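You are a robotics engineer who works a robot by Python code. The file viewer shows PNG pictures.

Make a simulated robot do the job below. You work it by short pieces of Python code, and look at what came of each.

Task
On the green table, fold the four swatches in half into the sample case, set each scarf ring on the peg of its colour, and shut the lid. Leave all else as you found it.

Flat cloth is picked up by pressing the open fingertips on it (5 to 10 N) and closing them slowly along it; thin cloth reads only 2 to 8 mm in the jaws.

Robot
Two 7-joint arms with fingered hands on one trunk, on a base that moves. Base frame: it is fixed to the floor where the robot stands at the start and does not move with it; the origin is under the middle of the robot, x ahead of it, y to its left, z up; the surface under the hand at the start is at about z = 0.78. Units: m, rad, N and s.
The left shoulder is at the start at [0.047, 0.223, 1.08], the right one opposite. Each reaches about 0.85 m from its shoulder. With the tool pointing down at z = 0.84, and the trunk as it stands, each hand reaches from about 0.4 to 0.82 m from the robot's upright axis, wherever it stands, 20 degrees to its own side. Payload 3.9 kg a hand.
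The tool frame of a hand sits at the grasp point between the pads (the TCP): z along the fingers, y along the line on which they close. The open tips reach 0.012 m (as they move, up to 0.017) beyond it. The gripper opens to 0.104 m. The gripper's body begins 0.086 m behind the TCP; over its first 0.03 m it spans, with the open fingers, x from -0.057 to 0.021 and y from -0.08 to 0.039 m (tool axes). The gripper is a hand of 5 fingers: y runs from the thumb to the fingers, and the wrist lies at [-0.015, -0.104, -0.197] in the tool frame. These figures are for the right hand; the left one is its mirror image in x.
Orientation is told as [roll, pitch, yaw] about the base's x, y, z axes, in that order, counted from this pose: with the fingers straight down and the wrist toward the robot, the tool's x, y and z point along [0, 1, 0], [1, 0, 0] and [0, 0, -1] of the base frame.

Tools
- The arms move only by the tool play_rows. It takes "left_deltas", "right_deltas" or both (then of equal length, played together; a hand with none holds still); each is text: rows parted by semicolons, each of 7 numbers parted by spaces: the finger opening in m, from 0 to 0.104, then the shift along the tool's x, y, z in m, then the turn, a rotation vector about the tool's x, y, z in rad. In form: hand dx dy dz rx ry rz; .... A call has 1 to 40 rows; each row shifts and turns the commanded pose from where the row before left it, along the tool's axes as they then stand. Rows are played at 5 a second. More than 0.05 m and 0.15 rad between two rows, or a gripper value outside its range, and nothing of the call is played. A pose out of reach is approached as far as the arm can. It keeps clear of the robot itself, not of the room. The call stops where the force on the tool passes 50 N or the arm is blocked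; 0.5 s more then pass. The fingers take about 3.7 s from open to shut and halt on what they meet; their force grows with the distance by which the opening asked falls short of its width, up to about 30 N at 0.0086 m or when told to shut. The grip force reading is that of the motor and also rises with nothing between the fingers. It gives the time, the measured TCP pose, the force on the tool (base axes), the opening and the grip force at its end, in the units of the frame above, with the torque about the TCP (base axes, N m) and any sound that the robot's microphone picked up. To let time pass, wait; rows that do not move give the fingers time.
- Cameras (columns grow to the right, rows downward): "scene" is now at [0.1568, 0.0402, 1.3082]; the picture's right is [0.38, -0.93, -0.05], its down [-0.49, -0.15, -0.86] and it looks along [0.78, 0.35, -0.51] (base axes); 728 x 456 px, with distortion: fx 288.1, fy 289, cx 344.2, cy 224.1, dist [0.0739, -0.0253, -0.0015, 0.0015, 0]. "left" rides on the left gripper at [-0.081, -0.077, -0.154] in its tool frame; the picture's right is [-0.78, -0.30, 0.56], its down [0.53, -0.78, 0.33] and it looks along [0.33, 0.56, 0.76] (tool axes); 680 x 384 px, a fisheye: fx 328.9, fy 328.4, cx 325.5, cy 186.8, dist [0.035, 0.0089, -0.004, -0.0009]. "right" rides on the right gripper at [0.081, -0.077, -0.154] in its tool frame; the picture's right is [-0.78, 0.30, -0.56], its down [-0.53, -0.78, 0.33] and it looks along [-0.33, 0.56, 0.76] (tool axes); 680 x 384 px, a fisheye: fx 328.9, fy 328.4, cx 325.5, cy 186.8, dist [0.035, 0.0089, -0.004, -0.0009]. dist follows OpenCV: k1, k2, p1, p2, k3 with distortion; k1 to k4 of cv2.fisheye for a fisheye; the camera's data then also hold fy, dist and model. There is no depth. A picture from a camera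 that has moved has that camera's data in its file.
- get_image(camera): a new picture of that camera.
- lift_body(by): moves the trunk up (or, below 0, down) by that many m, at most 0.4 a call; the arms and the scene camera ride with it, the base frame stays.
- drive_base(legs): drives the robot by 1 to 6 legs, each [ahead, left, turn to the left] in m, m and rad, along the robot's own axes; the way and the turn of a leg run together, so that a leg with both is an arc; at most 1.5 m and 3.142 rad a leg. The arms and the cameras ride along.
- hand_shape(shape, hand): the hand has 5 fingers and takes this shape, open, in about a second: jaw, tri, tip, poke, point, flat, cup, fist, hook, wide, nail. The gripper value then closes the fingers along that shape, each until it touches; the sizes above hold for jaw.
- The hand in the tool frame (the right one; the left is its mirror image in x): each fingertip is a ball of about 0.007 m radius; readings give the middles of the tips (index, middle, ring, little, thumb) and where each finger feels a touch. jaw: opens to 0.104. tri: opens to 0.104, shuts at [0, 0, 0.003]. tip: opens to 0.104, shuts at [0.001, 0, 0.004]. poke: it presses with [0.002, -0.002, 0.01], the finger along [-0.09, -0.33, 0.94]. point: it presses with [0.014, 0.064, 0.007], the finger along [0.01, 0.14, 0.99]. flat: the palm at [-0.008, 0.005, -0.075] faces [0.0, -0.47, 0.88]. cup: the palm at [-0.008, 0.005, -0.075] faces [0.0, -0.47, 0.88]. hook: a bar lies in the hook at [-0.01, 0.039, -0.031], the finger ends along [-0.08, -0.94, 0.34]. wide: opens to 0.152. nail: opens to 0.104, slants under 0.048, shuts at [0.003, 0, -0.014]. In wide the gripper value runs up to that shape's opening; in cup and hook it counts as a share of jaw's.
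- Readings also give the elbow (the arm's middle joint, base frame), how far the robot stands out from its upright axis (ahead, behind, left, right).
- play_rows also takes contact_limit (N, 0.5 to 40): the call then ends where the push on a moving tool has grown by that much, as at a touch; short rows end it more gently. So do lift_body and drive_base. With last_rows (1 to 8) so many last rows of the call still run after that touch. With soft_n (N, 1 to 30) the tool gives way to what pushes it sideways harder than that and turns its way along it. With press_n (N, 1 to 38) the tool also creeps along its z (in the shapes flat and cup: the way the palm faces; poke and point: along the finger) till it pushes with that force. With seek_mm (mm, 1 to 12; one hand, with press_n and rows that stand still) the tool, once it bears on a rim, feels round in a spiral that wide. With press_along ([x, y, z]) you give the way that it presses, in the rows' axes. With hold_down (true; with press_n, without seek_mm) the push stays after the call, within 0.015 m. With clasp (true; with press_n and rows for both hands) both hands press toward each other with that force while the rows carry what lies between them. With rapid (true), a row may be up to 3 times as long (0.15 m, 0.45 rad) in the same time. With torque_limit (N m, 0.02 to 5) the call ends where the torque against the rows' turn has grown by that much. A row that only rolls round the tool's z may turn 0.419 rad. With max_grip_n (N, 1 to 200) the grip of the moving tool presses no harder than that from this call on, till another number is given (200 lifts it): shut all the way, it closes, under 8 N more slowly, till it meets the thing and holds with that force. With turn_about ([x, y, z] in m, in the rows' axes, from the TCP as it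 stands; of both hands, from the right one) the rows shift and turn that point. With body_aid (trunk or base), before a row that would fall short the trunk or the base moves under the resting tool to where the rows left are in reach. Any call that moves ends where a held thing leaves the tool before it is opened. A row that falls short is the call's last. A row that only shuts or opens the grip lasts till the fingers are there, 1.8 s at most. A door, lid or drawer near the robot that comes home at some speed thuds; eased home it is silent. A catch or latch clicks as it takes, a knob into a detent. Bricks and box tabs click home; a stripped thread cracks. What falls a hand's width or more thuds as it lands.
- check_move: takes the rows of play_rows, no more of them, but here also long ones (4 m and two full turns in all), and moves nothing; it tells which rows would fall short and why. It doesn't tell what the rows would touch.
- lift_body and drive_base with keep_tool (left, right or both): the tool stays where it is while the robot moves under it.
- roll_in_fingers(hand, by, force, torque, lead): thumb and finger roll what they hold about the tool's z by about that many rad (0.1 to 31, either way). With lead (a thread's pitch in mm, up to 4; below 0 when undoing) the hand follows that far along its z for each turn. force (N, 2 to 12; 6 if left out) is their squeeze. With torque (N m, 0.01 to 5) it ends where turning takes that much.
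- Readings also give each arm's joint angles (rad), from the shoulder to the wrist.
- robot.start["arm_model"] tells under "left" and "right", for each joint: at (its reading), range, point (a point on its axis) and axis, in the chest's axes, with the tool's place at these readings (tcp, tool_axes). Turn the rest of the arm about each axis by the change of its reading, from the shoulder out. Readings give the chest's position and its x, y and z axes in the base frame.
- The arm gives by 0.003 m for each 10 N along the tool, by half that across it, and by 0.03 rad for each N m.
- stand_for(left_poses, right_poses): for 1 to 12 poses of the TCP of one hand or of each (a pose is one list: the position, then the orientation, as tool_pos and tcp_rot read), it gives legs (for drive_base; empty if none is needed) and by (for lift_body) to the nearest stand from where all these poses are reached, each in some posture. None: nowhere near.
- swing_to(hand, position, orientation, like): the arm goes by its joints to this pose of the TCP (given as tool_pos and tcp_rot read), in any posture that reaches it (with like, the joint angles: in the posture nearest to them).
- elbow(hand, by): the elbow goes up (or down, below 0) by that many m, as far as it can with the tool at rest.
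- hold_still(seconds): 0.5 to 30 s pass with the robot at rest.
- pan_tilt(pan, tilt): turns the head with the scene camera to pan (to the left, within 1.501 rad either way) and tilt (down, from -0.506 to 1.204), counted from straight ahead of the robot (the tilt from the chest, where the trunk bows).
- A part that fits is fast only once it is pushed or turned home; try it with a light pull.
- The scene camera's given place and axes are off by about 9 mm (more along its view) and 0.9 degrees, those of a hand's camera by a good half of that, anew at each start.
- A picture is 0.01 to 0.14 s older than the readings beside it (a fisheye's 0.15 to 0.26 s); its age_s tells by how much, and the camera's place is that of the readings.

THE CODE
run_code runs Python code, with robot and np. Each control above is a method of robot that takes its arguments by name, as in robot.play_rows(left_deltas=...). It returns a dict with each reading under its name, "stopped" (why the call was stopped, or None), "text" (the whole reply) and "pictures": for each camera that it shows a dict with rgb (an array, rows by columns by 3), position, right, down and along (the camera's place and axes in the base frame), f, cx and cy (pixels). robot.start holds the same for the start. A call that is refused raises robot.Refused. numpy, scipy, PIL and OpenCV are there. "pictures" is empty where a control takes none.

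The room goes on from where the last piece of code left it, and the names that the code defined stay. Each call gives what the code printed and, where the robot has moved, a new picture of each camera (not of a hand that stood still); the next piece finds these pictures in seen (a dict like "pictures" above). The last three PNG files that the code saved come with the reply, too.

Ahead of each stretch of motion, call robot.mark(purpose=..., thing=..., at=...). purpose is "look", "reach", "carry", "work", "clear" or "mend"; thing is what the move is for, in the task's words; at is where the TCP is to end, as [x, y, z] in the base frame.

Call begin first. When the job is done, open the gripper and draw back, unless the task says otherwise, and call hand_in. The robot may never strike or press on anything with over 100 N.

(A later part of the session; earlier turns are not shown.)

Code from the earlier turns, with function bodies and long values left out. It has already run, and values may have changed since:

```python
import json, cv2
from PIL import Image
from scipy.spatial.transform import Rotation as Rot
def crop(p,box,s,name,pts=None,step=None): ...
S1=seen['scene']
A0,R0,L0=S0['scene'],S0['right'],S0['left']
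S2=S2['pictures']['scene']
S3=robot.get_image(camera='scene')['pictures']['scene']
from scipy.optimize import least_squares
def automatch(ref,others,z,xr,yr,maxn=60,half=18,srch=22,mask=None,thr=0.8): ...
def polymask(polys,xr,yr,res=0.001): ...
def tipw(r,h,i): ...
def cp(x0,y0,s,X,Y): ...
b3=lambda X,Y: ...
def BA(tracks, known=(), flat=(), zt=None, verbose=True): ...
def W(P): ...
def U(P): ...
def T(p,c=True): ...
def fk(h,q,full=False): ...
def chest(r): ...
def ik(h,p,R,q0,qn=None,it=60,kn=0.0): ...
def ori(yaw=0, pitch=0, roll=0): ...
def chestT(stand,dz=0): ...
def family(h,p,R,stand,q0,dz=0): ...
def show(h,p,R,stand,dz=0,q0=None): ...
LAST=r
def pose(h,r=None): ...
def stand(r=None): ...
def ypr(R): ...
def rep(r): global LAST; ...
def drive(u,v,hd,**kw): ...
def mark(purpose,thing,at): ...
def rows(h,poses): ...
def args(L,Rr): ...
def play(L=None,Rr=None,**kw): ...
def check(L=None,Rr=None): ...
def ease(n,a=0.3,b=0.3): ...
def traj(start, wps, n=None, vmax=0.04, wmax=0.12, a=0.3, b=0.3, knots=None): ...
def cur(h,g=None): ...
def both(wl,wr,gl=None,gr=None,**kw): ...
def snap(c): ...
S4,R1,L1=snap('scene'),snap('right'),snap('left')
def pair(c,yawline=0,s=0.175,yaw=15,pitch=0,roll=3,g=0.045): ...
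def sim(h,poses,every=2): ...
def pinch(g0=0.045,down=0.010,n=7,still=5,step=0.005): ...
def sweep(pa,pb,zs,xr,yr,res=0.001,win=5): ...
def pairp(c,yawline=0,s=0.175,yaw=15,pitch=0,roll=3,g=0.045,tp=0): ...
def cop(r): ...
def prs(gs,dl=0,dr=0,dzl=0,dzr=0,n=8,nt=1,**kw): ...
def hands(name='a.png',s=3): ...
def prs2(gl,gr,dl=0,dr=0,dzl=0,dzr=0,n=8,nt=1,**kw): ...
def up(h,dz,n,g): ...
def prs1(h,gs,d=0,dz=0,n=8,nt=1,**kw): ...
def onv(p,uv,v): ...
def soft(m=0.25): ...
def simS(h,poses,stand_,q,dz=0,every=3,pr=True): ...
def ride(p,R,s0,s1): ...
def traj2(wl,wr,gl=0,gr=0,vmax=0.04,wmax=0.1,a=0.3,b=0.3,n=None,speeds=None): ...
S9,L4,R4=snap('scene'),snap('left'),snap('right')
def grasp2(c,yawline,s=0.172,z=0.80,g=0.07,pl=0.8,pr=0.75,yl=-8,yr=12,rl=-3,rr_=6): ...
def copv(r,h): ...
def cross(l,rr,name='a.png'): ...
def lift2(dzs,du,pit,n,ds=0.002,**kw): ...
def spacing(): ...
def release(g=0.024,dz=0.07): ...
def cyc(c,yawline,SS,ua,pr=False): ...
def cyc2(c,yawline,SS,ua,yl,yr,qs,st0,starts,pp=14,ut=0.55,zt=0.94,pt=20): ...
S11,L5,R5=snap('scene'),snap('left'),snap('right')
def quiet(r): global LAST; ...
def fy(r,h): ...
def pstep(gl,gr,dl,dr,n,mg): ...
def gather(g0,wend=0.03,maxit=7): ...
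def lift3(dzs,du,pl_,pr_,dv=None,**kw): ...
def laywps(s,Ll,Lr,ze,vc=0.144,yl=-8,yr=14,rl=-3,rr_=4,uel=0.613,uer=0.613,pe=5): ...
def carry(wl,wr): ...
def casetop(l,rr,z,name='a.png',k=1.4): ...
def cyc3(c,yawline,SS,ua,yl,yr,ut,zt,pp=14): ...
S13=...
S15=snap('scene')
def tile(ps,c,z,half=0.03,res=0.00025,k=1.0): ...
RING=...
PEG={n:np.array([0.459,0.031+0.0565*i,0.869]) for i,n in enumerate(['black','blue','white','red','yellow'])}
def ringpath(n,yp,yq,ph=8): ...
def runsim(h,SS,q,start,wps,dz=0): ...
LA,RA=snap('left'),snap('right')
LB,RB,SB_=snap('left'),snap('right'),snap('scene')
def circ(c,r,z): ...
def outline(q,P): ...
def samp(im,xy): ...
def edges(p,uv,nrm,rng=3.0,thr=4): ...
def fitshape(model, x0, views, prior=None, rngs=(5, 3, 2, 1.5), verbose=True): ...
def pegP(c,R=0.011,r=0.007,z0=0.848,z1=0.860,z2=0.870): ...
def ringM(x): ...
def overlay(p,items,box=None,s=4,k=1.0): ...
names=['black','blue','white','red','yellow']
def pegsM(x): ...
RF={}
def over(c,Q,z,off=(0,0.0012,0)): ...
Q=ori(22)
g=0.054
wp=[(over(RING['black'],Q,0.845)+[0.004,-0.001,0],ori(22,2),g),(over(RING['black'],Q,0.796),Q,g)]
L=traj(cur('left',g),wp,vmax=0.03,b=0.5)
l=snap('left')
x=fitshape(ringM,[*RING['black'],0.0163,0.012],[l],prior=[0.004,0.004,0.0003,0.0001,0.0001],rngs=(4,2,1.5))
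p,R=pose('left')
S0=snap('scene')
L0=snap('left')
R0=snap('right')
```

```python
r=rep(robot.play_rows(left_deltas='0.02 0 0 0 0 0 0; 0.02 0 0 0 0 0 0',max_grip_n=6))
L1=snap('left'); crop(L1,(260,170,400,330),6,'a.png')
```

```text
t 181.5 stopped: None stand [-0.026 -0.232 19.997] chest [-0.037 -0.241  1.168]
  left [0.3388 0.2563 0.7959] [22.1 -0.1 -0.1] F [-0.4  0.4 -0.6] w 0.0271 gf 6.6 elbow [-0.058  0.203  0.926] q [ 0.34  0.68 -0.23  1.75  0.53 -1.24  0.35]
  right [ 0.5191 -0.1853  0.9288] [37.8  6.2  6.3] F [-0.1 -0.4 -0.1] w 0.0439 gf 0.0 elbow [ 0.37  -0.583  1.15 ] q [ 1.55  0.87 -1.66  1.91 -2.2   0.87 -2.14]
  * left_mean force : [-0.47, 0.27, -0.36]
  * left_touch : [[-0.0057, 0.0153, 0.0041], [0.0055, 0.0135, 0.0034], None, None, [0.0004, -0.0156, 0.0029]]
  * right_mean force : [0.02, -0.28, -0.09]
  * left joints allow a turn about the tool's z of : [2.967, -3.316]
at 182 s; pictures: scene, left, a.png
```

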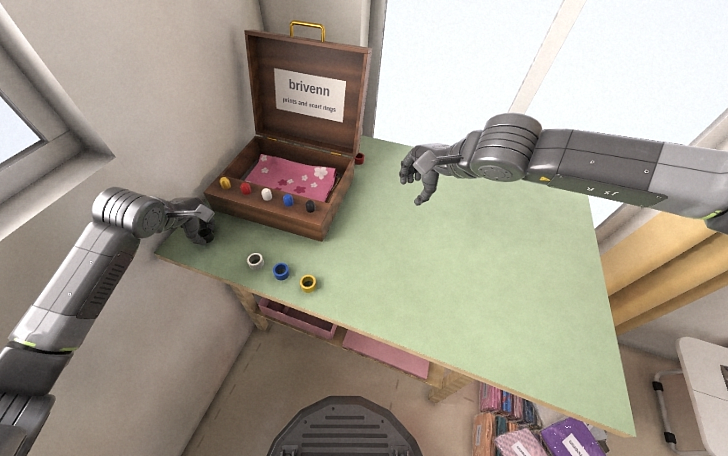

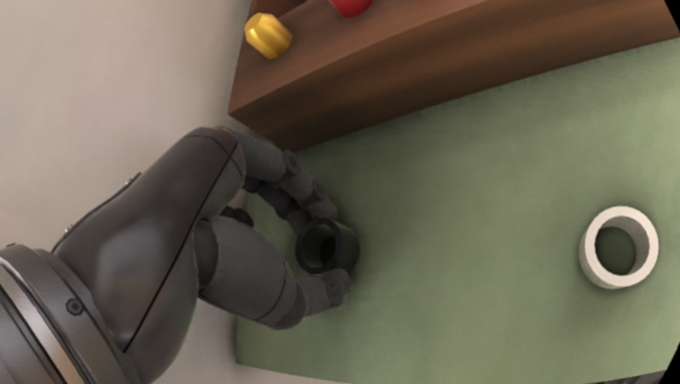

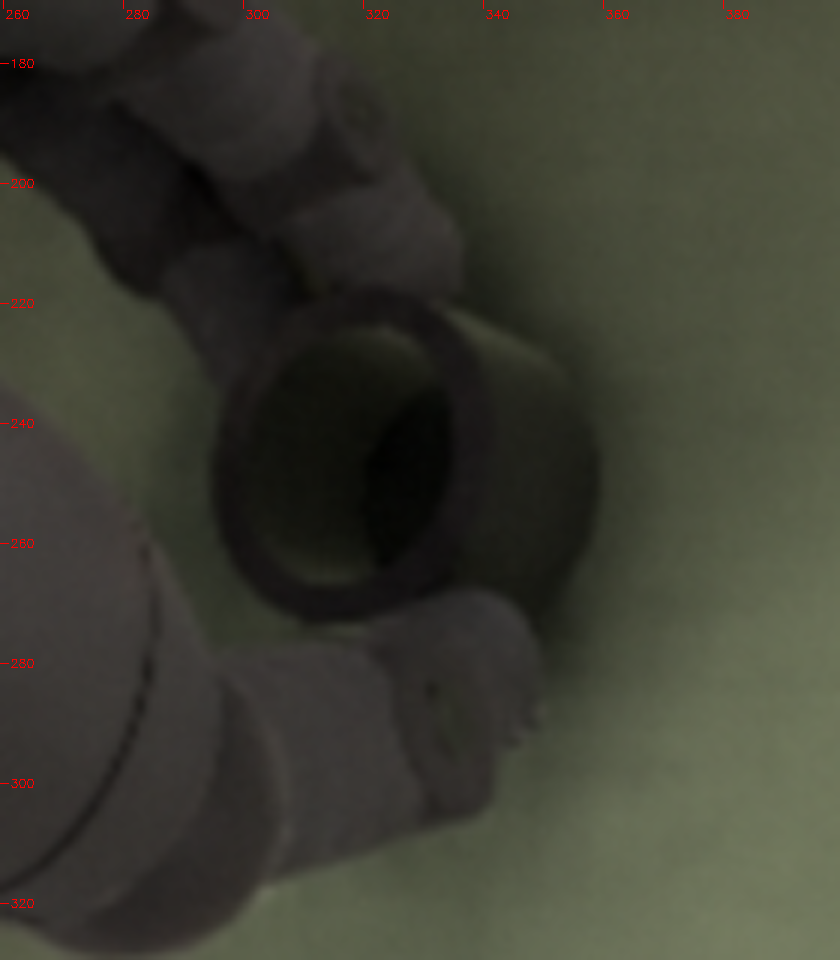

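```python
print(LAST['left_fingertips'])
def bright(p,k=3.0):
    q=dict(p); q['rgb']=np.clip(255*(p['rgb']/255.)**0.7*k/1.5,0,255).astype(np.uint8); return q
def toolcirc(P,Q,c,r,n=72):
    a=np.linspace(0,2*np.pi,n,endpoint=False); return P+(np.c_[c[0]+r*np.cos(a),c[1]+r*np.sin(a),np.full(n,c[2])])@Q.T
def heldM(P,Q):
    # x=[cx,cy,cz(top, tool), tiltx, tilty]
    def m(x):
        Rr_=Rot.from_rotvec([x[3],x[4],0]).as_matrix(); Q2=Q@Rr_; P2=P+Q@x[:3]
        return [(np.vstack([toolcirc(P2,Q2,(0,0,0),0.0165),toolcirc(P2,Q2,(0,0,0.0215),0.0165)]),'hull'),(toolcirc(P2,Q2,(0,0,0),0.012),'loop')]
    return m
P,Q=pose('left')
Lb=bright(L1)
x=fitshape(heldM(P,Q),[0,0,-0.0055,0,0],[Lb],prior=[0.005,0.005,0.0002,0.002,0.002],rngs=(4,3,2,1.5))
im=overlay(Lb,heldM(P,Q)(x),box=(280,200,380,300),s=8); Image.fromarray(im).save('a.png')
tips=np.array(LAST['left_fingertips'])[[0,1,4]]
s=least_squares(lambda c:np.linalg.norm(tips[:,:2]-c[:2],axis=1)-c[2],[0,0,0.023]); print('tips circle',s.x)
```

```text
[[-0.0087, 0.0204, 0.0039], [0.0095, 0.0192, 0.0047], [0.0255, -0.0074, -0.0595], [0.036, -0.008, -0.0659], [-0.0004, -0.0219, 0.0032]]
fit [ 0.0001  0.0016 -0.0055 -0.0004  0.0002] med px 0.29 n 127
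tips circle [-0.0009 -0.      0.0219]
at 182 s; pictures: a.png
```

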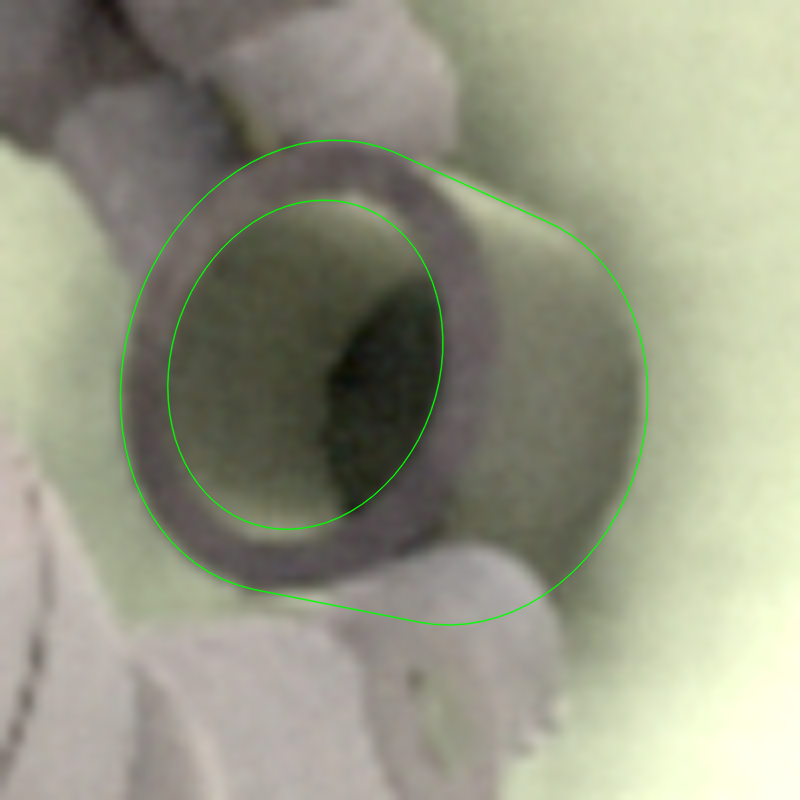

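```python
off=(0.0001,0.0016,0)
Qp=ori(15,0,0); goal=over(PEG['black'],Qp,0.893,off)
g=0.02
wl=[((0.339,0.252,0.826),ori(22,1,0),g),((0.385,0.16,0.892),ori(19,5,0),g),((0.448,0.05,0.904),ori(15.5,1.5,0),g),(goal,Qp,g)]
L=traj(cur('left',g),wl,vmax=0.035)
print(len(L)); sim('left',L,1); check(L)
```

```text
15
   left 0 [0.339 0.256 0.799] elbow [-0.057  0.203  0.926] [ 0.35  0.68 -0.23  1.74  0.54 -1.24  0.34] 0.0
   left 1 [0.339 0.255 0.81 ] elbow [-0.057  0.206  0.928] [ 0.35  0.69 -0.23  1.77  0.54 -1.26  0.35] 0.0002
   left 2 [0.339 0.252 0.825] elbow [-0.056  0.208  0.931] [ 0.36  0.69 -0.22  1.8   0.55 -1.3   0.36] 0.0
   left 3 [0.342 0.244 0.842] elbow [-0.052  0.209  0.933] [ 0.38  0.69 -0.22  1.85  0.54 -1.33  0.38] 0.0
   left 4 [0.351 0.224 0.861] elbow [-0.04   0.207  0.932] [ 0.42  0.67 -0.24  1.9   0.52 -1.39  0.41] 0.0
   left 5 [0.364 0.199 0.878] elbow [-0.021  0.201  0.93 ] [ 0.47  0.63 -0.29  1.94  0.48 -1.44  0.45] 0.0
   left 6 [0.379 0.172 0.889] elbow [-0.     0.192  0.928] [ 0.52  0.57 -0.34  1.95  0.43 -1.49  0.48] 0.0
   left 7 [0.392 0.147 0.894] elbow [0.019 0.182 0.926] [ 0.57  0.52 -0.39  1.95  0.39 -1.53  0.5 ] 0.0
   left 8 [0.406 0.122 0.898] elbow [0.041 0.17  0.926] [ 0.62  0.46 -0.45  1.93  0.36 -1.56  0.51] 0.0
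   left 9 [0.421 0.096 0.902] elbow [0.063 0.157 0.928] [ 0.67  0.4  -0.5   1.89  0.33 -1.6   0.53] 0.0
   left 10 [0.435 0.071 0.903] elbow [0.084 0.143 0.931] [ 0.71  0.33 -0.54  1.84  0.31 -1.62  0.54] 0.0
   left 11 [0.447 0.052 0.904] elbow [0.1   0.131 0.935] [ 0.75  0.28 -0.57  1.8   0.29 -1.64  0.55] 0.0
   left 12 [0.455 0.039 0.9  ] elbow [0.109 0.122 0.936] [ 0.76  0.25 -0.6   1.76  0.28 -1.63  0.56] 0.0
   left 13 [0.46  0.032 0.895] elbow [0.113 0.117 0.937] [ 0.77  0.23 -0.61  1.73  0.27 -1.63  0.56] 0.0002
   left 14 [0.462 0.029 0.893] elbow [0.115 0.115 0.937] [ 0.77  0.22 -0.61  1.71  0.27 -1.62  0.56] 0.0
every row is in reach
left fingertips at the last pose, as now bent (base frame): [[0.469, 0.117, 0.889], [0.46, 0.133, 0.889], [0.43, 0.136, 0.953], [0.424, 0.145, 0.959], [0.427, 0.107, 0.89]]
at 182 s; pictures: scene
```

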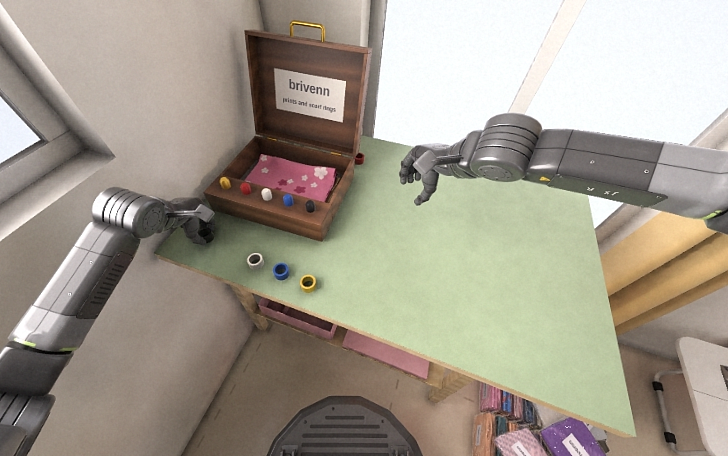

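```python
mark('carry','black scarf ring',(goal[0],goal[1],0.864))
play(L)
L2=snap('left'); R2=snap('right'); S2=snap('scene')
P,Q=pose('left'); Lb=bright(L2,2.2)
x=fitshape(heldM(P,Q),[0.0001,0.0016,-0.0055,0,0],[Lb],prior=[0.005,0.005,0.0003,0.03,0.03],rngs=(3,2,1.5))
items=heldM(P,Q)(x)+[(pegP(PEG[k],0.011,0.007,0.848,0.864,0.872),'hull') for k in ('black','blue')]
im=overlay(Lb,items,box=(230,170,430,330),s=5); Image.fromarray(im).save('a.png')
Rb=bright(R2,1.8)
a=overlay(Rb,items,box=(60,0,200,120),s=5); b=overlay(S2,items,box=(270,160,340,220),s=10)
Image.fromarray(np.hstack([a,b])).save('b.png')
```

```text
t 185.1 stopped: None stand [-0.026 -0.232 19.997] chest [-0.036 -0.242  1.168]
  left [0.4614 0.0288 0.8933] [14.7  0.5  0.3] F [-0.7  0.7 -0.7] w 0.0271 gf 6.1 elbow [0.114 0.114 0.935] q [ 0.76  0.22 -0.61  1.74  0.26 -1.63  0.56]
  right [ 0.5194 -0.1862  0.9287] [37.7  6.2  6.3] F [-0.1 -0.3 -0.1] w 0.0439 gf 0.0 elbow [ 0.37  -0.583  1.15 ] q [ 1.55  0.87 -1.66  1.91 -2.21  0.87 -2.14]
  * left_touch : [[-0.0059, 0.0139, 0.0042], [0.0061, 0.0142, 0.0034], None, None, [-0.0003, -0.0162, 0.003]]
  * left joints allow a turn about the tool's z of : [2.443, -0.873]
fit [-0.      0.0012 -0.0053 -0.0025  0.029 ] med px 0.27 n 136
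at 185 s; pictures: scene, left, a.png, b.png
```

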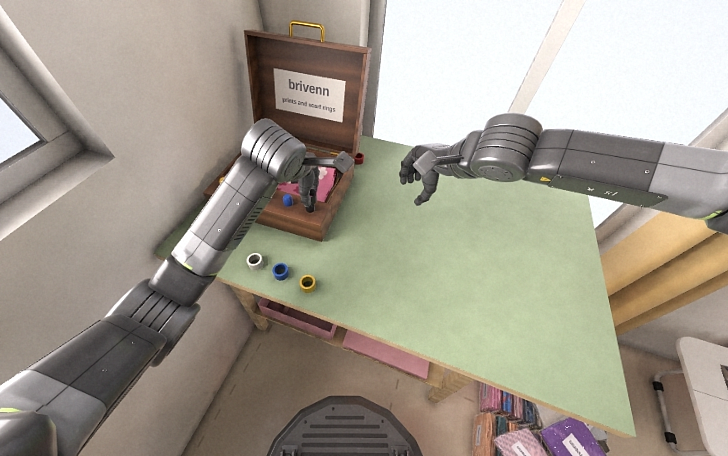

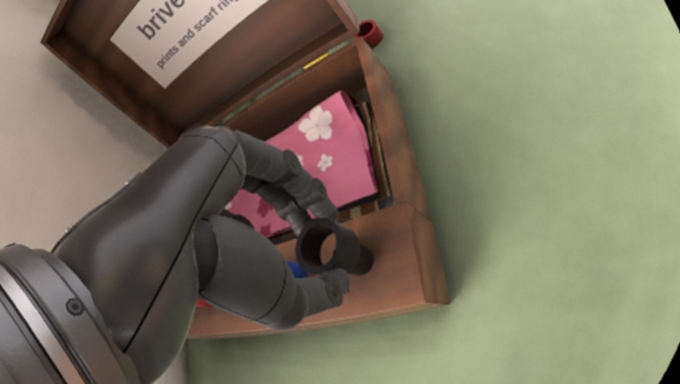

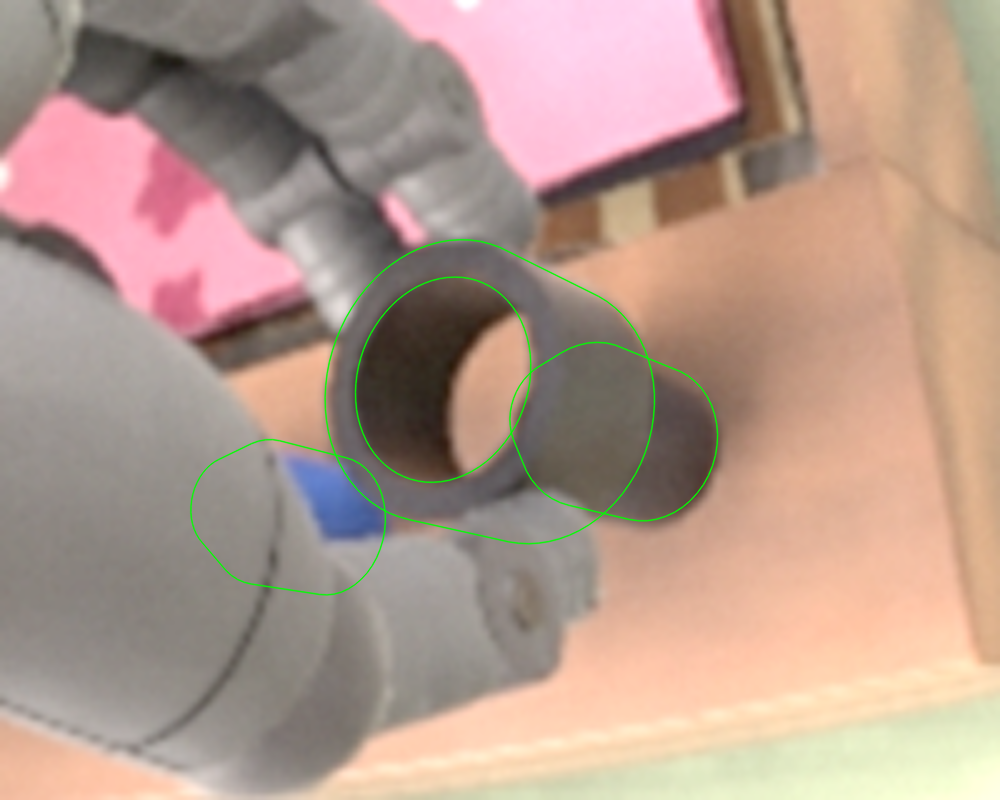

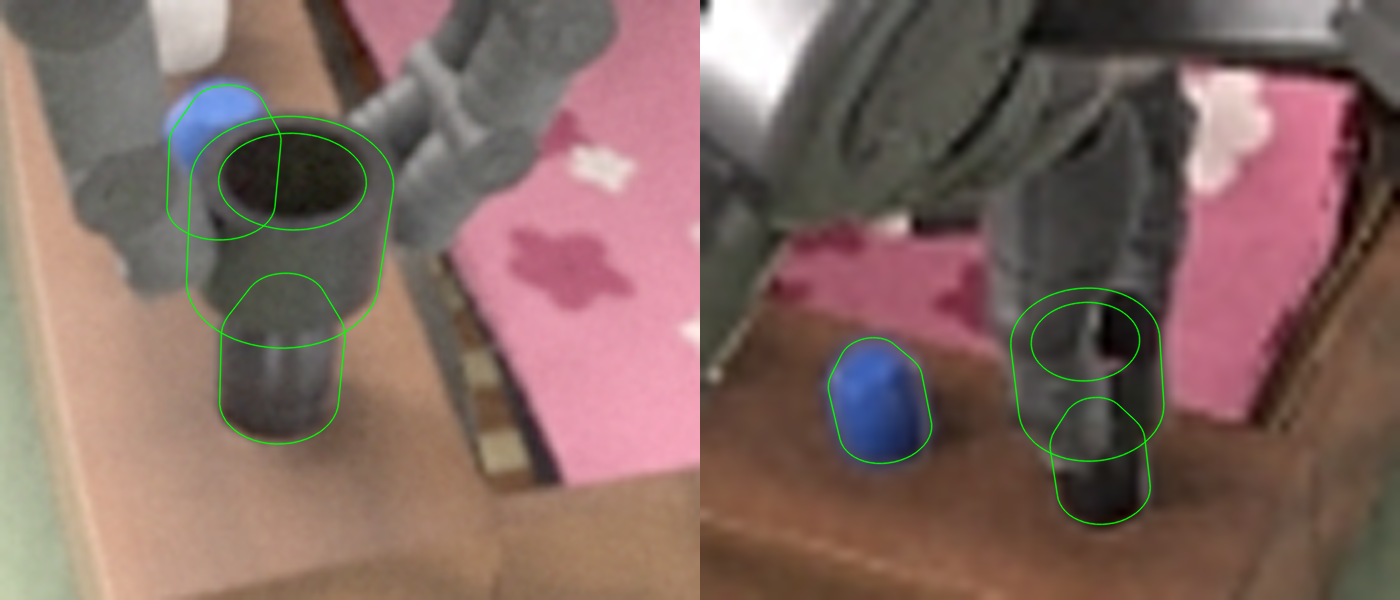

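```python
off=(0.0002,0.0012,0)
goal=over((0.4630,0.0297),Qp,0.8625,off)
L=traj(cur('left',g),[((goal[0],goal[1],0.885),Qp,g),(goal,Qp,g)],n=7,a=0.15,b=0.3)
play(L,contact_limit=4)
L3=snap('left'); R3=snap('right')
P,Q=pose('left'); items=heldM(P,Q)(np.array([0,0.0012,-0.0053,0,0]))+[(pegP(PEG[k],0.011,0.007,0.848,0.864,0.872),'hull') for k in ('black','blue')]
a=overlay(bright(L3,2.2),items,box=(260,190,400,310),s=5); b=overlay(bright(R3,1.8),items,box=(60,0,200,120),s=5)
Image.fromarray(np.hstack([a,b])).save('b.png')
```

```text
t 186.8 stopped: None stand [-0.026 -0.232 19.997] chest [-0.036 -0.242  1.168]
  left [0.4615 0.0287 0.8625] [15.2 -0.4 -0.2] F [-0.3  0.4 -0.4] w 0.0271 gf 5.6 elbow [0.103 0.11  0.924] q [ 0.72  0.22 -0.62  1.7   0.24 -1.56  0.56]
  right [ 0.5194 -0.1861  0.9286] [37.7  6.2  6.3] F [-0.1 -0.3 -0.2] w 0.0439 gf 0.1 elbow [ 0.37  -0.583  1.15 ] q [ 1.55  0.87 -1.66  1.91 -2.21  0.87 -2.14]
  * left_touch : [[-0.0062, 0.0145, 0.0045], [0.0054, 0.0137, 0.0039], None, None, [0.0001, -0.0162, 0.003]]
  * left joints allow a turn about the tool's z of : [2.443, -1.222]
at 187 s; pictures: scene, left, b.png
```

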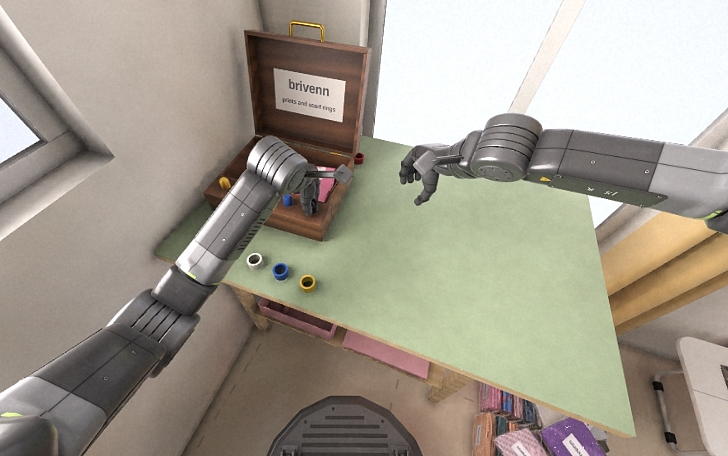

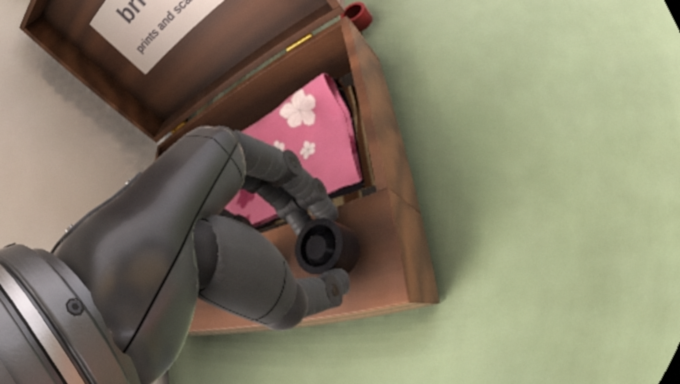

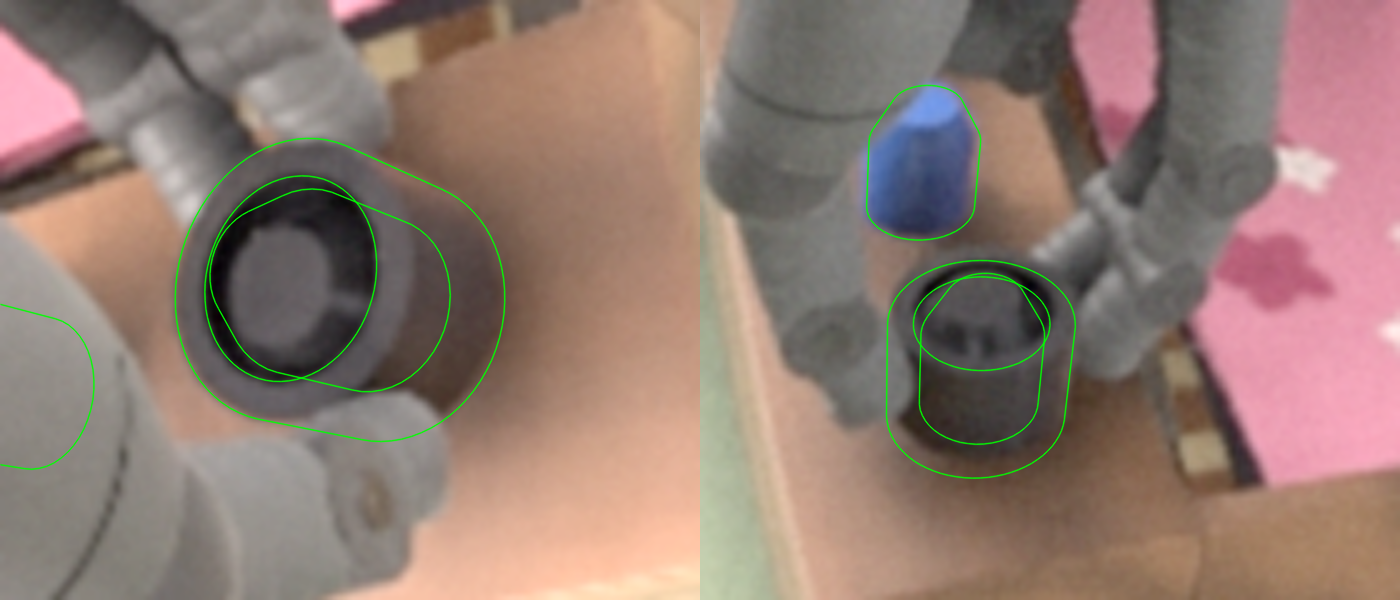

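```python
r=rep(robot.play_rows(left_deltas='0.02 0 0 0.0012 0 0 0; 0.02 0 0 0.0012 0 0 0; 0.02 0 0 0.0012 0 0 0',contact_limit=2))
L3=snap('left'); R3=snap('right')
P,Q=pose('left'); items=heldM(P,Q)(np.array([0,0.0012,-0.0053,0,0]))
a=overlay(bright(L3,2.2),items,box=(260,190,400,310),s=5); b=overlay(bright(R3,1.8),[(pegP(PEG[k],0.011,0.007,0.848,0.864,0.872),'hull') for k in ('blue',)],box=(60,0,200,120),s=5)
Image.fromarray(np.hstack([a,b])).save('b.png')
```

```text
t 188.1 stopped: stopped in row 3 (left hand): the force on the tool changed by as much as was asked; the commanded pose now lies on the row's line, as far along as the tool got stand [-0.026 -0.232 19.997] chest [-0.036 -0.243  1.168]
  left [0.4614 0.0286 0.8611] [15.2 -0.3 -0.2] F [-0.3  0.4  0.5] w 0.027 gf 6.2 elbow [0.102 0.111 0.924] q [ 0.71  0.22 -0.62  1.7   0.24 -1.56  0.56]
  right [ 0.5195 -0.1862  0.9286] [37.7  6.2  6.3] F [ 0.  -0.3 -0.1] w 0.0439 gf 0.0 elbow [ 0.37  -0.583  1.15 ] q [ 1.55  0.87 -1.66  1.91 -2.2   0.87 -2.14]
  * left_touch : [[-0.006, 0.0148, 0.0039], [0.0052, 0.0134, 0.0038], None, None, [-0.0008, -0.016, 0.0024]]
  * left joints allow a turn about the tool's z of : [2.443, -1.222]
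  * stopped in row 3 (left hand) : the force on the tool changed by as much as was asked; the commanded pose now lies on the row's line, as far along as the tool got
at 188 s; pictures: scene, b.png
```

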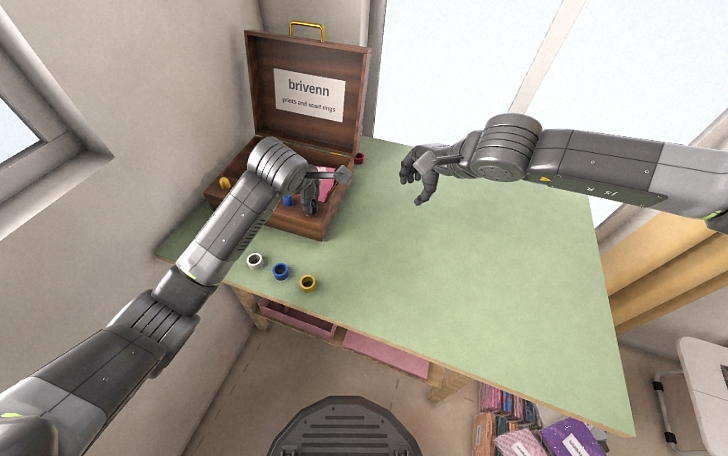

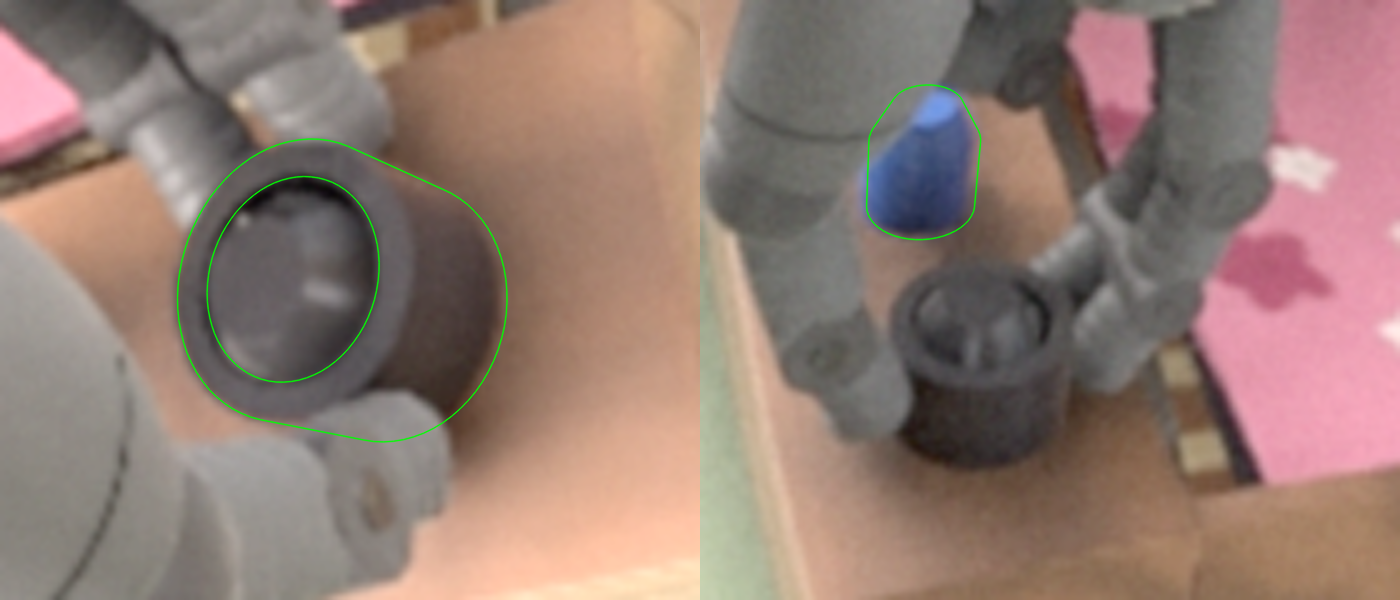

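```python
ZS=0.861
def to_ring(name,yaw,gopen=0.054):
    P,Q=pose('left'); Qg=ori(yaw,0,0); tgt=over(RING[name],Qg,0.796); y0=ypr(Q)[0]
    a=np.array([P[0]-0.003,P[1],0.888]); d=tgt-a
    m=np.array([0.385,a[1]+0.62*d[1],0.893])
    b=np.array([tgt[0]+0.004,tgt[1]-0.03*d[1],0.835])
    wl=[(a,ori(y0,1,0),0.050),(m,ori((y0+yaw)/2,4,0),gopen),(b,ori(yaw,0.5,0),gopen),(tgt,Qg,gopen)]
    return traj((P,Q,0.048),wl,vmax=0.035),tgt
L,tgt=to_ring('blue',15)
print(len(L)); sim('left',L,1); check(L)
```

```text
11
   left 0 [0.461 0.029 0.867] elbow [0.104 0.11  0.926] [ 0.72  0.22 -0.61  1.7   0.24 -1.56  0.56] 0.0
   left 1 [0.46  0.029 0.883] elbow [0.108 0.112 0.93 ] [ 0.74  0.22 -0.61  1.73  0.25 -1.6   0.56] 0.0
   left 2 [0.452 0.029 0.89 ] elbow [0.102 0.115 0.927] [ 0.72  0.24 -0.6   1.78  0.24 -1.62  0.57] 0.0001
   left 3 [0.421 0.032 0.892] elbow [0.077 0.126 0.916] [ 0.65  0.29 -0.59  1.93  0.24 -1.65  0.59] 0.0
   left 4 [0.386 0.035 0.893] elbow [0.05  0.136 0.907] [ 0.58  0.35 -0.57  2.07  0.24 -1.68  0.61] 0.0
   left 5 [0.358 0.037 0.884] elbow [0.026 0.142 0.901] [ 0.51  0.4  -0.56  2.15  0.24 -1.69  0.62] 0.0
   left 6 [0.332 0.038 0.862] elbow [-0.003  0.146  0.894] [ 0.42  0.44 -0.55  2.2   0.24 -1.67  0.64] 0.0
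   left 7 [0.318 0.039 0.836] elbow [-0.027  0.147  0.889] [ 0.35  0.47 -0.56  2.2   0.22 -1.61  0.64] 0.0
   left 8 [0.315 0.04  0.815] elbow [-0.039  0.145  0.886] [ 0.3   0.48 -0.57  2.18  0.2  -1.55  0.65] 0.0
   left 9 [0.314 0.04  0.801] elbow [-0.046  0.144  0.884] [ 0.28  0.49 -0.58  2.15  0.18 -1.51  0.65] 0.0
   left 10 [0.314 0.04  0.796] elbow [-0.049  0.143  0.884] [ 0.27  0.49 -0.58  2.14  0.18 -1.49  0.65] 0.0001
every row is in reach
left fingertips at the last pose, as now bent (base frame): [[0.322, 0.1, 0.792], [0.313, 0.116, 0.792], [0.286, 0.12, 0.862], [0.279, 0.13, 0.866], [0.28, 0.09, 0.793]]
at 188 s; pictures: scene
```

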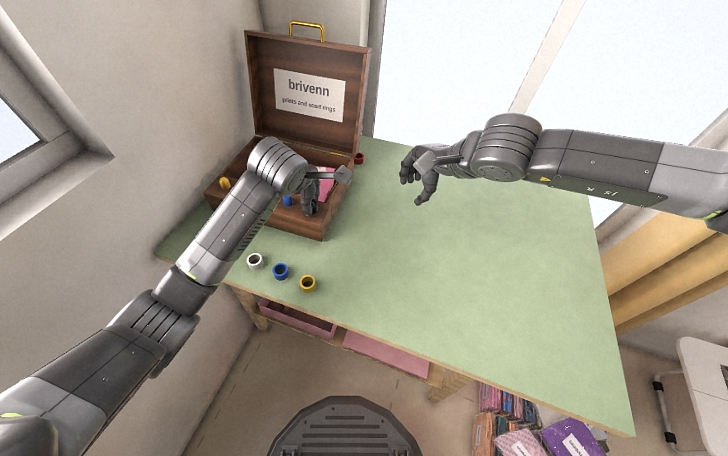

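```python
def to_ring(name,yaw,gopen=0.054):
    P,Q=pose('left'); Qg=ori(yaw,0,0); tgt=over(RING[name],Qg,0.796); y0=ypr(Q)[0]
    a=np.array([P[0]-0.002,P[1],0.890]); d=tgt-a
    m0=np.array([0.44,a[1]+0.15*d[1],0.899])
    m=np.array([0.385,a[1]+0.60*d[1],0.895])
    b=np.array([tgt[0]+0.004,tgt[1]-0.03*d[1],0.835])
    wl=[(a,ori(y0,0.5,0),0.050),(m0,ori(y0+0.15*(yaw-y0),2,0),gopen),(m,ori(y0+0.6*(yaw-y0),4,0),gopen),(b,ori(yaw,0.5,0),gopen),(tgt,Qg,gopen)]
    return traj((P,Q,0.048),wl,vmax=0.032),tgt
def release(h,thing,g=0.048):
    P,Q=pose(h); mark('clear',thing,P)
    return rep(robot.play_rows(**{h+'_deltas':'%.3f 0 0 0 0 0 0'%g}))
def ringcheck(name,k=1.5,h='left'):
    p=snap(h); P,Q=pose(h); Lb=bright(p,k)
    c=Q.T@(np.array(RING[name])-P)
    x=fitshape(heldM(P,Q),[c[0],c[1],c[2],0,0],[Lb],prior=[0.005,0.005,0.0002,0.002,0.002],rngs=(4,3,2,1.5))
    Image.fromarray(overlay(Lb,heldM(P,Q)(x),box=(260,180,400,320),s=6)).save('a.png'); return x
release('left','black scarf ring')
if LAST['left_grip_width']>0.043:
    L,tgt=to_ring('blue',15)
    mark('reach','blue scarf ring',tgt); play(L)
    x=ringcheck('blue')
```

```text
t 189.8 stopped: None stand [-0.026 -0.232 19.997] chest [-0.036 -0.242  1.168]
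  left [0.4614 0.0287 0.8608] [15.2 -0.4 -0.2] F [-0.7  0.4 -0.6] w 0.0479 gf 0.1 elbow [0.102 0.111 0.924] q [ 0.71  0.22 -0.62  1.7   0.24 -1.56  0.56]
  right [ 0.5195 -0.1862  0.9287] [37.7  6.2  6.3] F [-0.1 -0.4 -0.2] w 0.0439 gf 0.1 elbow [ 0.37  -0.583  1.15 ] q [ 1.55  0.87 -1.66  1.91 -2.21  0.87 -2.14]
  * left_mean force : [-0.55, 0.24, -0.02]
  * right_mean force : [0.04, -0.31, -0.17]
  * left joints allow a turn about the tool's z of : [2.443, -1.222]
t 192.6 stopped: None stand [-0.026 -0.232 19.997] chest [-0.037 -0.242  1.168]
  left [0.3134 0.0396 0.7957] [14.8  0.1 -0.1] F [-0.3 -0.1 -0.3] w 0.0529 gf 0.1 elbow [-0.049  0.144  0.883] q [ 0.27  0.49 -0.58  2.15  0.18 -1.49  0.65]
  right [ 0.5191 -0.186   0.9289] [37.7  6.2  6.3] F [-0.  -0.1  0. ] w 0.0439 gf 0.1 elbow [ 0.37  -0.583  1.15 ] q [ 1.55  0.87 -1.66  1.9  -2.2   0.87 -2.14]
  * left joints allow a turn about the tool's z of : [4.014, -1.222]
fit [ 0.0006  0.0008 -0.0025 -0.0006  0.0003] med px 0.25 n 150
at 193 s; pictures: scene, left, a.png
```

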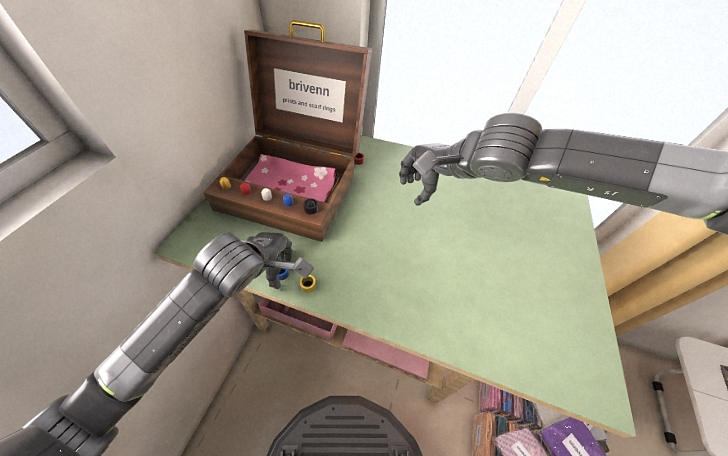

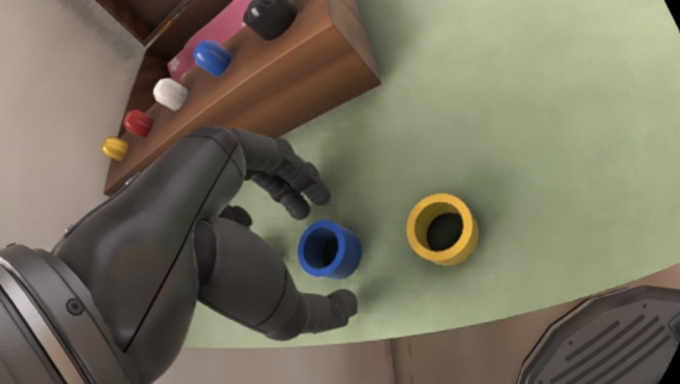

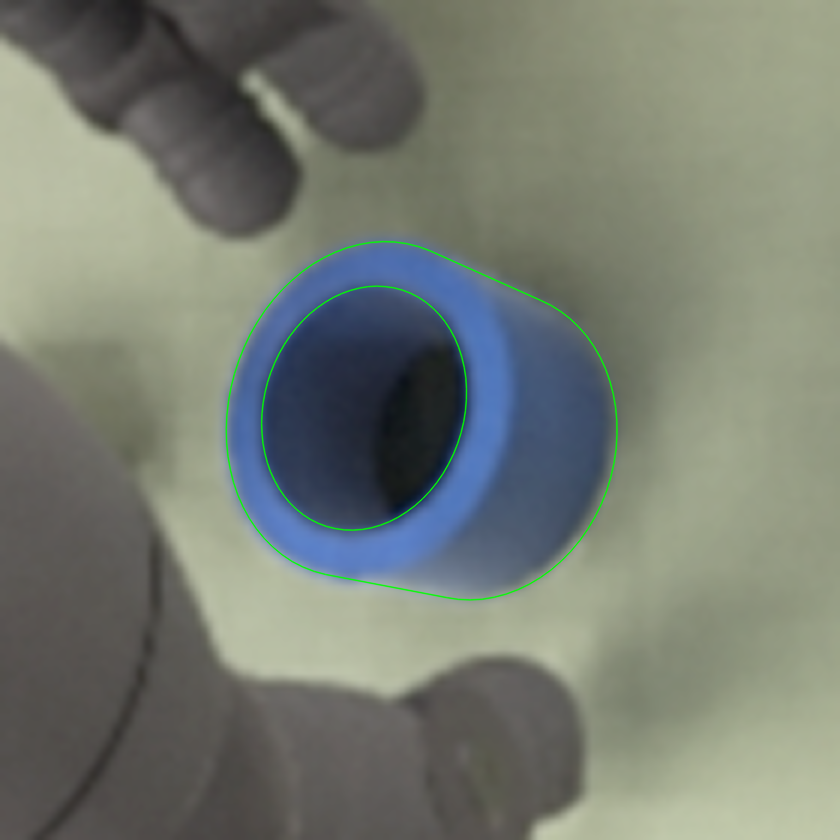

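```python
g=0.02
def grasp(h='left'):
    rep(robot.play_rows(**{h+'_deltas':'0.02 0 0 0 0 0 0; 0.02 0 0 0 0 0 0'},max_grip_n=6))
    return 0.024<LAST[h+'_grip_width']<0.031
def carry_path(name,yaw,off=(0.0002,0.0012,0),pitch=5):
    P,Q=pose('left'); y0=ypr(Q)[0]; Qp=ori(yaw,0,0); goal=over(PEG[name],Qp,0.891,off); d=goal-P
    wl=[((P[0]+0.003,P[1]+0.02*d[1],0.828),ori(y0,1,0),g),((0.378,P[1]+0.5*d[1],0.889),ori((y0+yaw)/2,pitch,0),g),((goal[0]-0.018,goal[1]-0.08*d[1],0.901),ori(yaw-0.08*(yaw-y0),1.5,0),g),(goal,Qp,g)]
    return traj(cur('left',g),wl,vmax=0.032),goal,Qp
def hovercheck(name,k=1.6):
    global L2,R2
    L2=snap('left'); R2=snap('right')
    P,Q=pose('left'); Lb=bright(L2,k)
    x=fitshape(heldM(P,Q),[0.0001,0.0014,-0.0055,0,0],[Lb],prior=[0.005,0.005,0.0003,0.03,0.03],rngs=(3,2,1.5))
    items=heldM(P,Q)(x)+[(pegP(PEG[name],0.011,0.0065,0.845,0.862,0.870),'hull')]
    a=overlay(Lb,items,box=(260,190,400,310),s=5); b=cv2.resize(overlay(bright(R2,k),items),(600,600))
    Image.fromarray(np.hstack([a,b])).save('b.png')
    c=P+Q@(x[:3]+Rot.from_rotvec([x[3],x[4],0]).apply([0,0,0.0215])); print('ring bottom centre',c.round(4),'peg',PEG[name])
    return x
if grasp():
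    L,goal,Qp=carry_path('blue',15)
    sim('left',L,2)
    if 'every row' in check(L):
        mark('carry','blue scarf ring',(goal[0],goal[1],ZS)); play(L)
        x=hovercheck('blue')
```

```text
t 194.5 stopped: None stand [-0.026 -0.232 19.997] chest [-0.037 -0.242  1.168]
  left [0.3135 0.0396 0.796 ] [14.9  0.1 -0.1] F [-0.5 -0.2 -0.4] w 0.0268 gf 6.0 elbow [-0.049  0.144  0.883] q [ 0.27  0.49 -0.58  2.15  0.18 -1.49  0.65]
  right [ 0.5191 -0.1859  0.9288] [37.7  6.2  6.3] F [ 0.1 -0.2  0. ] w 0.0439 gf 0.0 elbow [ 0.37  -0.583  1.15 ] q [ 1.55  0.87 -1.66  1.9  -2.2   0.87 -2.14]
  * left_mean force : [-0.42, -0.11, -0.33]
  * left_touch : [[-0.0086, 0.0138, 0.0041], [0.0066, 0.0148, 0.0041], None, None, [-0.001, -0.016, 0.0033]]
  * right_mean force : [0.01, -0.17, 0.03]
  * left joints allow a turn about the tool's z of : [4.014, -1.222]
   left 0 [0.314 0.04  0.8  ] elbow [-0.048  0.144  0.884] [ 0.28  0.49 -0.57  2.15  0.18 -1.5   0.65] 0.0
   left 2 [0.318 0.041 0.832] elbow [-0.032  0.147  0.888] [ 0.33  0.48 -0.56  2.2   0.21 -1.58  0.64] 0.0
   left 4 [0.353 0.054 0.875] elbow [0.006 0.152 0.9  ] [ 0.46  0.45 -0.53  2.16  0.26 -1.63  0.61] 0.0
   left 6 [0.401 0.071 0.895] elbow [0.049 0.151 0.917] [ 0.6   0.4  -0.52  1.99  0.31 -1.61  0.55] 0.0
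   left 8 [0.447 0.084 0.9  ] elbow [0.09  0.145 0.938] [ 0.74  0.33 -0.52  1.76  0.35 -1.59  0.49] 0.0
   left 10 [0.461 0.086 0.891] elbow [0.099 0.141 0.942] [ 0.77  0.31 -0.53  1.68  0.35 -1.56  0.47] 0.0001
every row is in reach
left fingertips at the last pose, as now bent (base frame): [[0.459, 0.174, 0.886], [0.451, 0.189, 0.886], [0.42, 0.193, 0.954], [0.415, 0.202, 0.959], [0.417, 0.164, 0.887]]
t 197.2 stopped: None stand [-0.026 -0.232 19.997] chest [-0.036 -0.242  1.168]
  left [0.4621 0.087  0.8904] [14.8 -0.   0.1] F [-0.4  0.3 -0.7] w 0.0268 gf 6.1 elbow [0.099 0.14  0.94 ] q [ 0.76  0.3  -0.52  1.69  0.35 -1.57  0.46]
  right [ 0.5193 -0.186   0.9288] [37.7  6.2  6.3] F [-0.  -0.2  0. ] w 0.0439 gf 0.1 elbow [ 0.37  -0.583  1.15 ] q [ 1.55  0.87 -1.66  1.91 -2.21  0.87 -2.14]
  * left_touch : [[-0.0084, 0.0147, 0.0034], [0.0071, 0.0153, 0.0036], None, None, [-0.0006, -0.016, 0.0033]]
  * left joints allow a turn about the tool's z of : [2.269, -1.396]
fit [ 0.      0.0015 -0.0055 -0.0146  0.0136] med px 0.2 n 141
ring bottom centre [0.4637 0.0878 0.8744] peg [0.4625 0.0869 0.872 ]
at 197 s; pictures: scene, left, b.png
```

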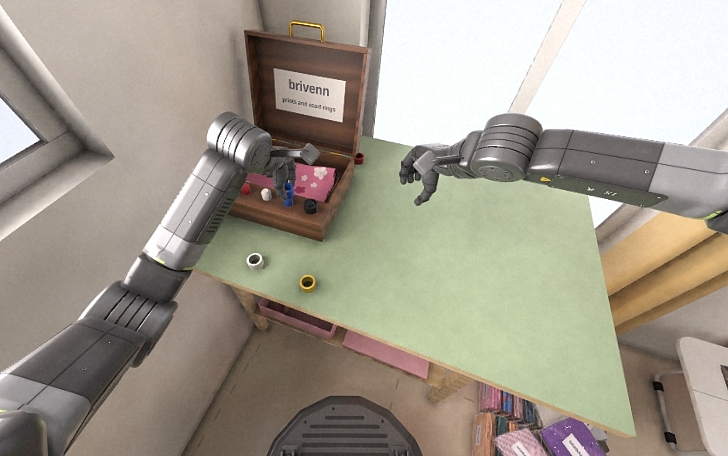

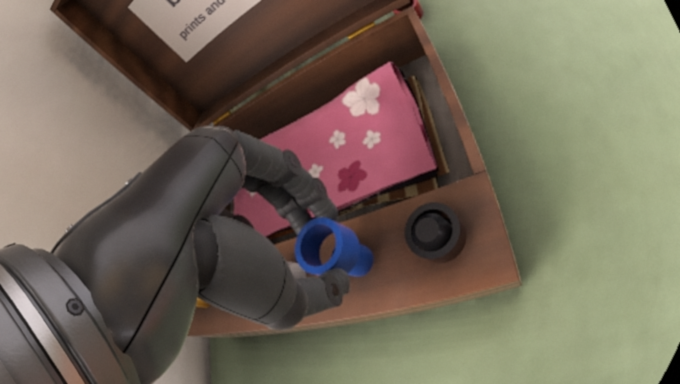

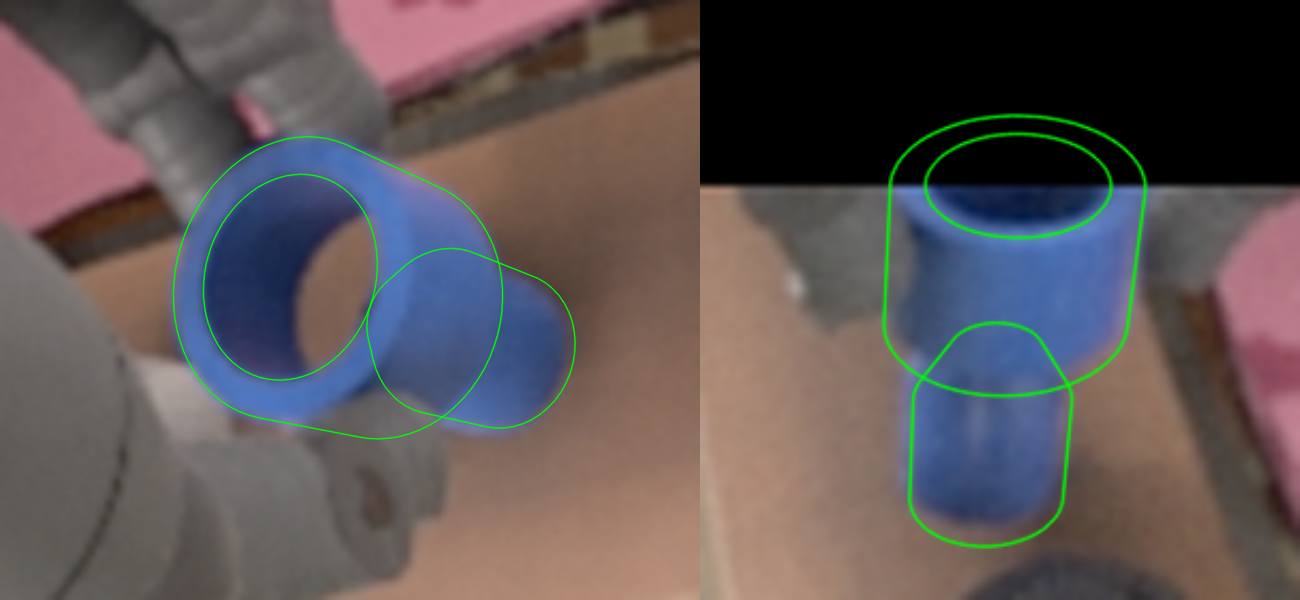

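```python
def lower(h,c,Qp,off,zs=0.8600):
    goal=over(c,Qp,zs,off); P,Q=pose(h)
    L=traj(cur(h,g),[((goal[0],goal[1],P[2]-0.006),Qp,g),(goal,Qp,g)],n=8,a=0.15,b=0.45)
    r=play(L,contact_limit=3) if h=='left' else play(None,L,contact_limit=3)
    p=snap(h); crop(bright(p,1.6),(240,180,420,320),5,'a.png')
    return r
r=lower('left',(0.4617,0.0868),Qp,(0.0001,0.0014,0))
```

```text
t 199.6 stopped: stopped in row 8 (left hand): the force on the tool changed by as much as was asked; the commanded pose now lies on the row's line, as far along as the tool got stand [-0.026 -0.232 19.997] chest [-0.036 -0.242  1.168]
  left [0.46   0.0861 0.8616] [15.4 -0.   0.2] F [ 0.2 -0.   1. ] w 0.0268 gf 5.7 elbow [0.089 0.136 0.929] q [ 0.71  0.31 -0.54  1.67  0.31 -1.5   0.47]
  right [ 0.5193 -0.186   0.9286] [37.7  6.2  6.3] F [-0.1 -0.2  0. ] w 0.0439 gf 0.1 elbow [ 0.37  -0.583  1.15 ] q [ 1.55  0.87 -1.66  1.91 -2.21  0.87 -2.14]
  * left_touch : [[-0.008, 0.0148, 0.0037], [0.0075, 0.0148, 0.0044], None, None, [-0.0021, -0.0162, 0.0027]]
  * left joints allow a turn about the tool's z of : [2.094, -1.571]
  * stopped in row 8 (left hand) : the force on the tool changed by as much as was asked; the commanded pose now lies on the row's line, as far along as the tool got
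at 200 s; pictures: scene, left, a.png
```

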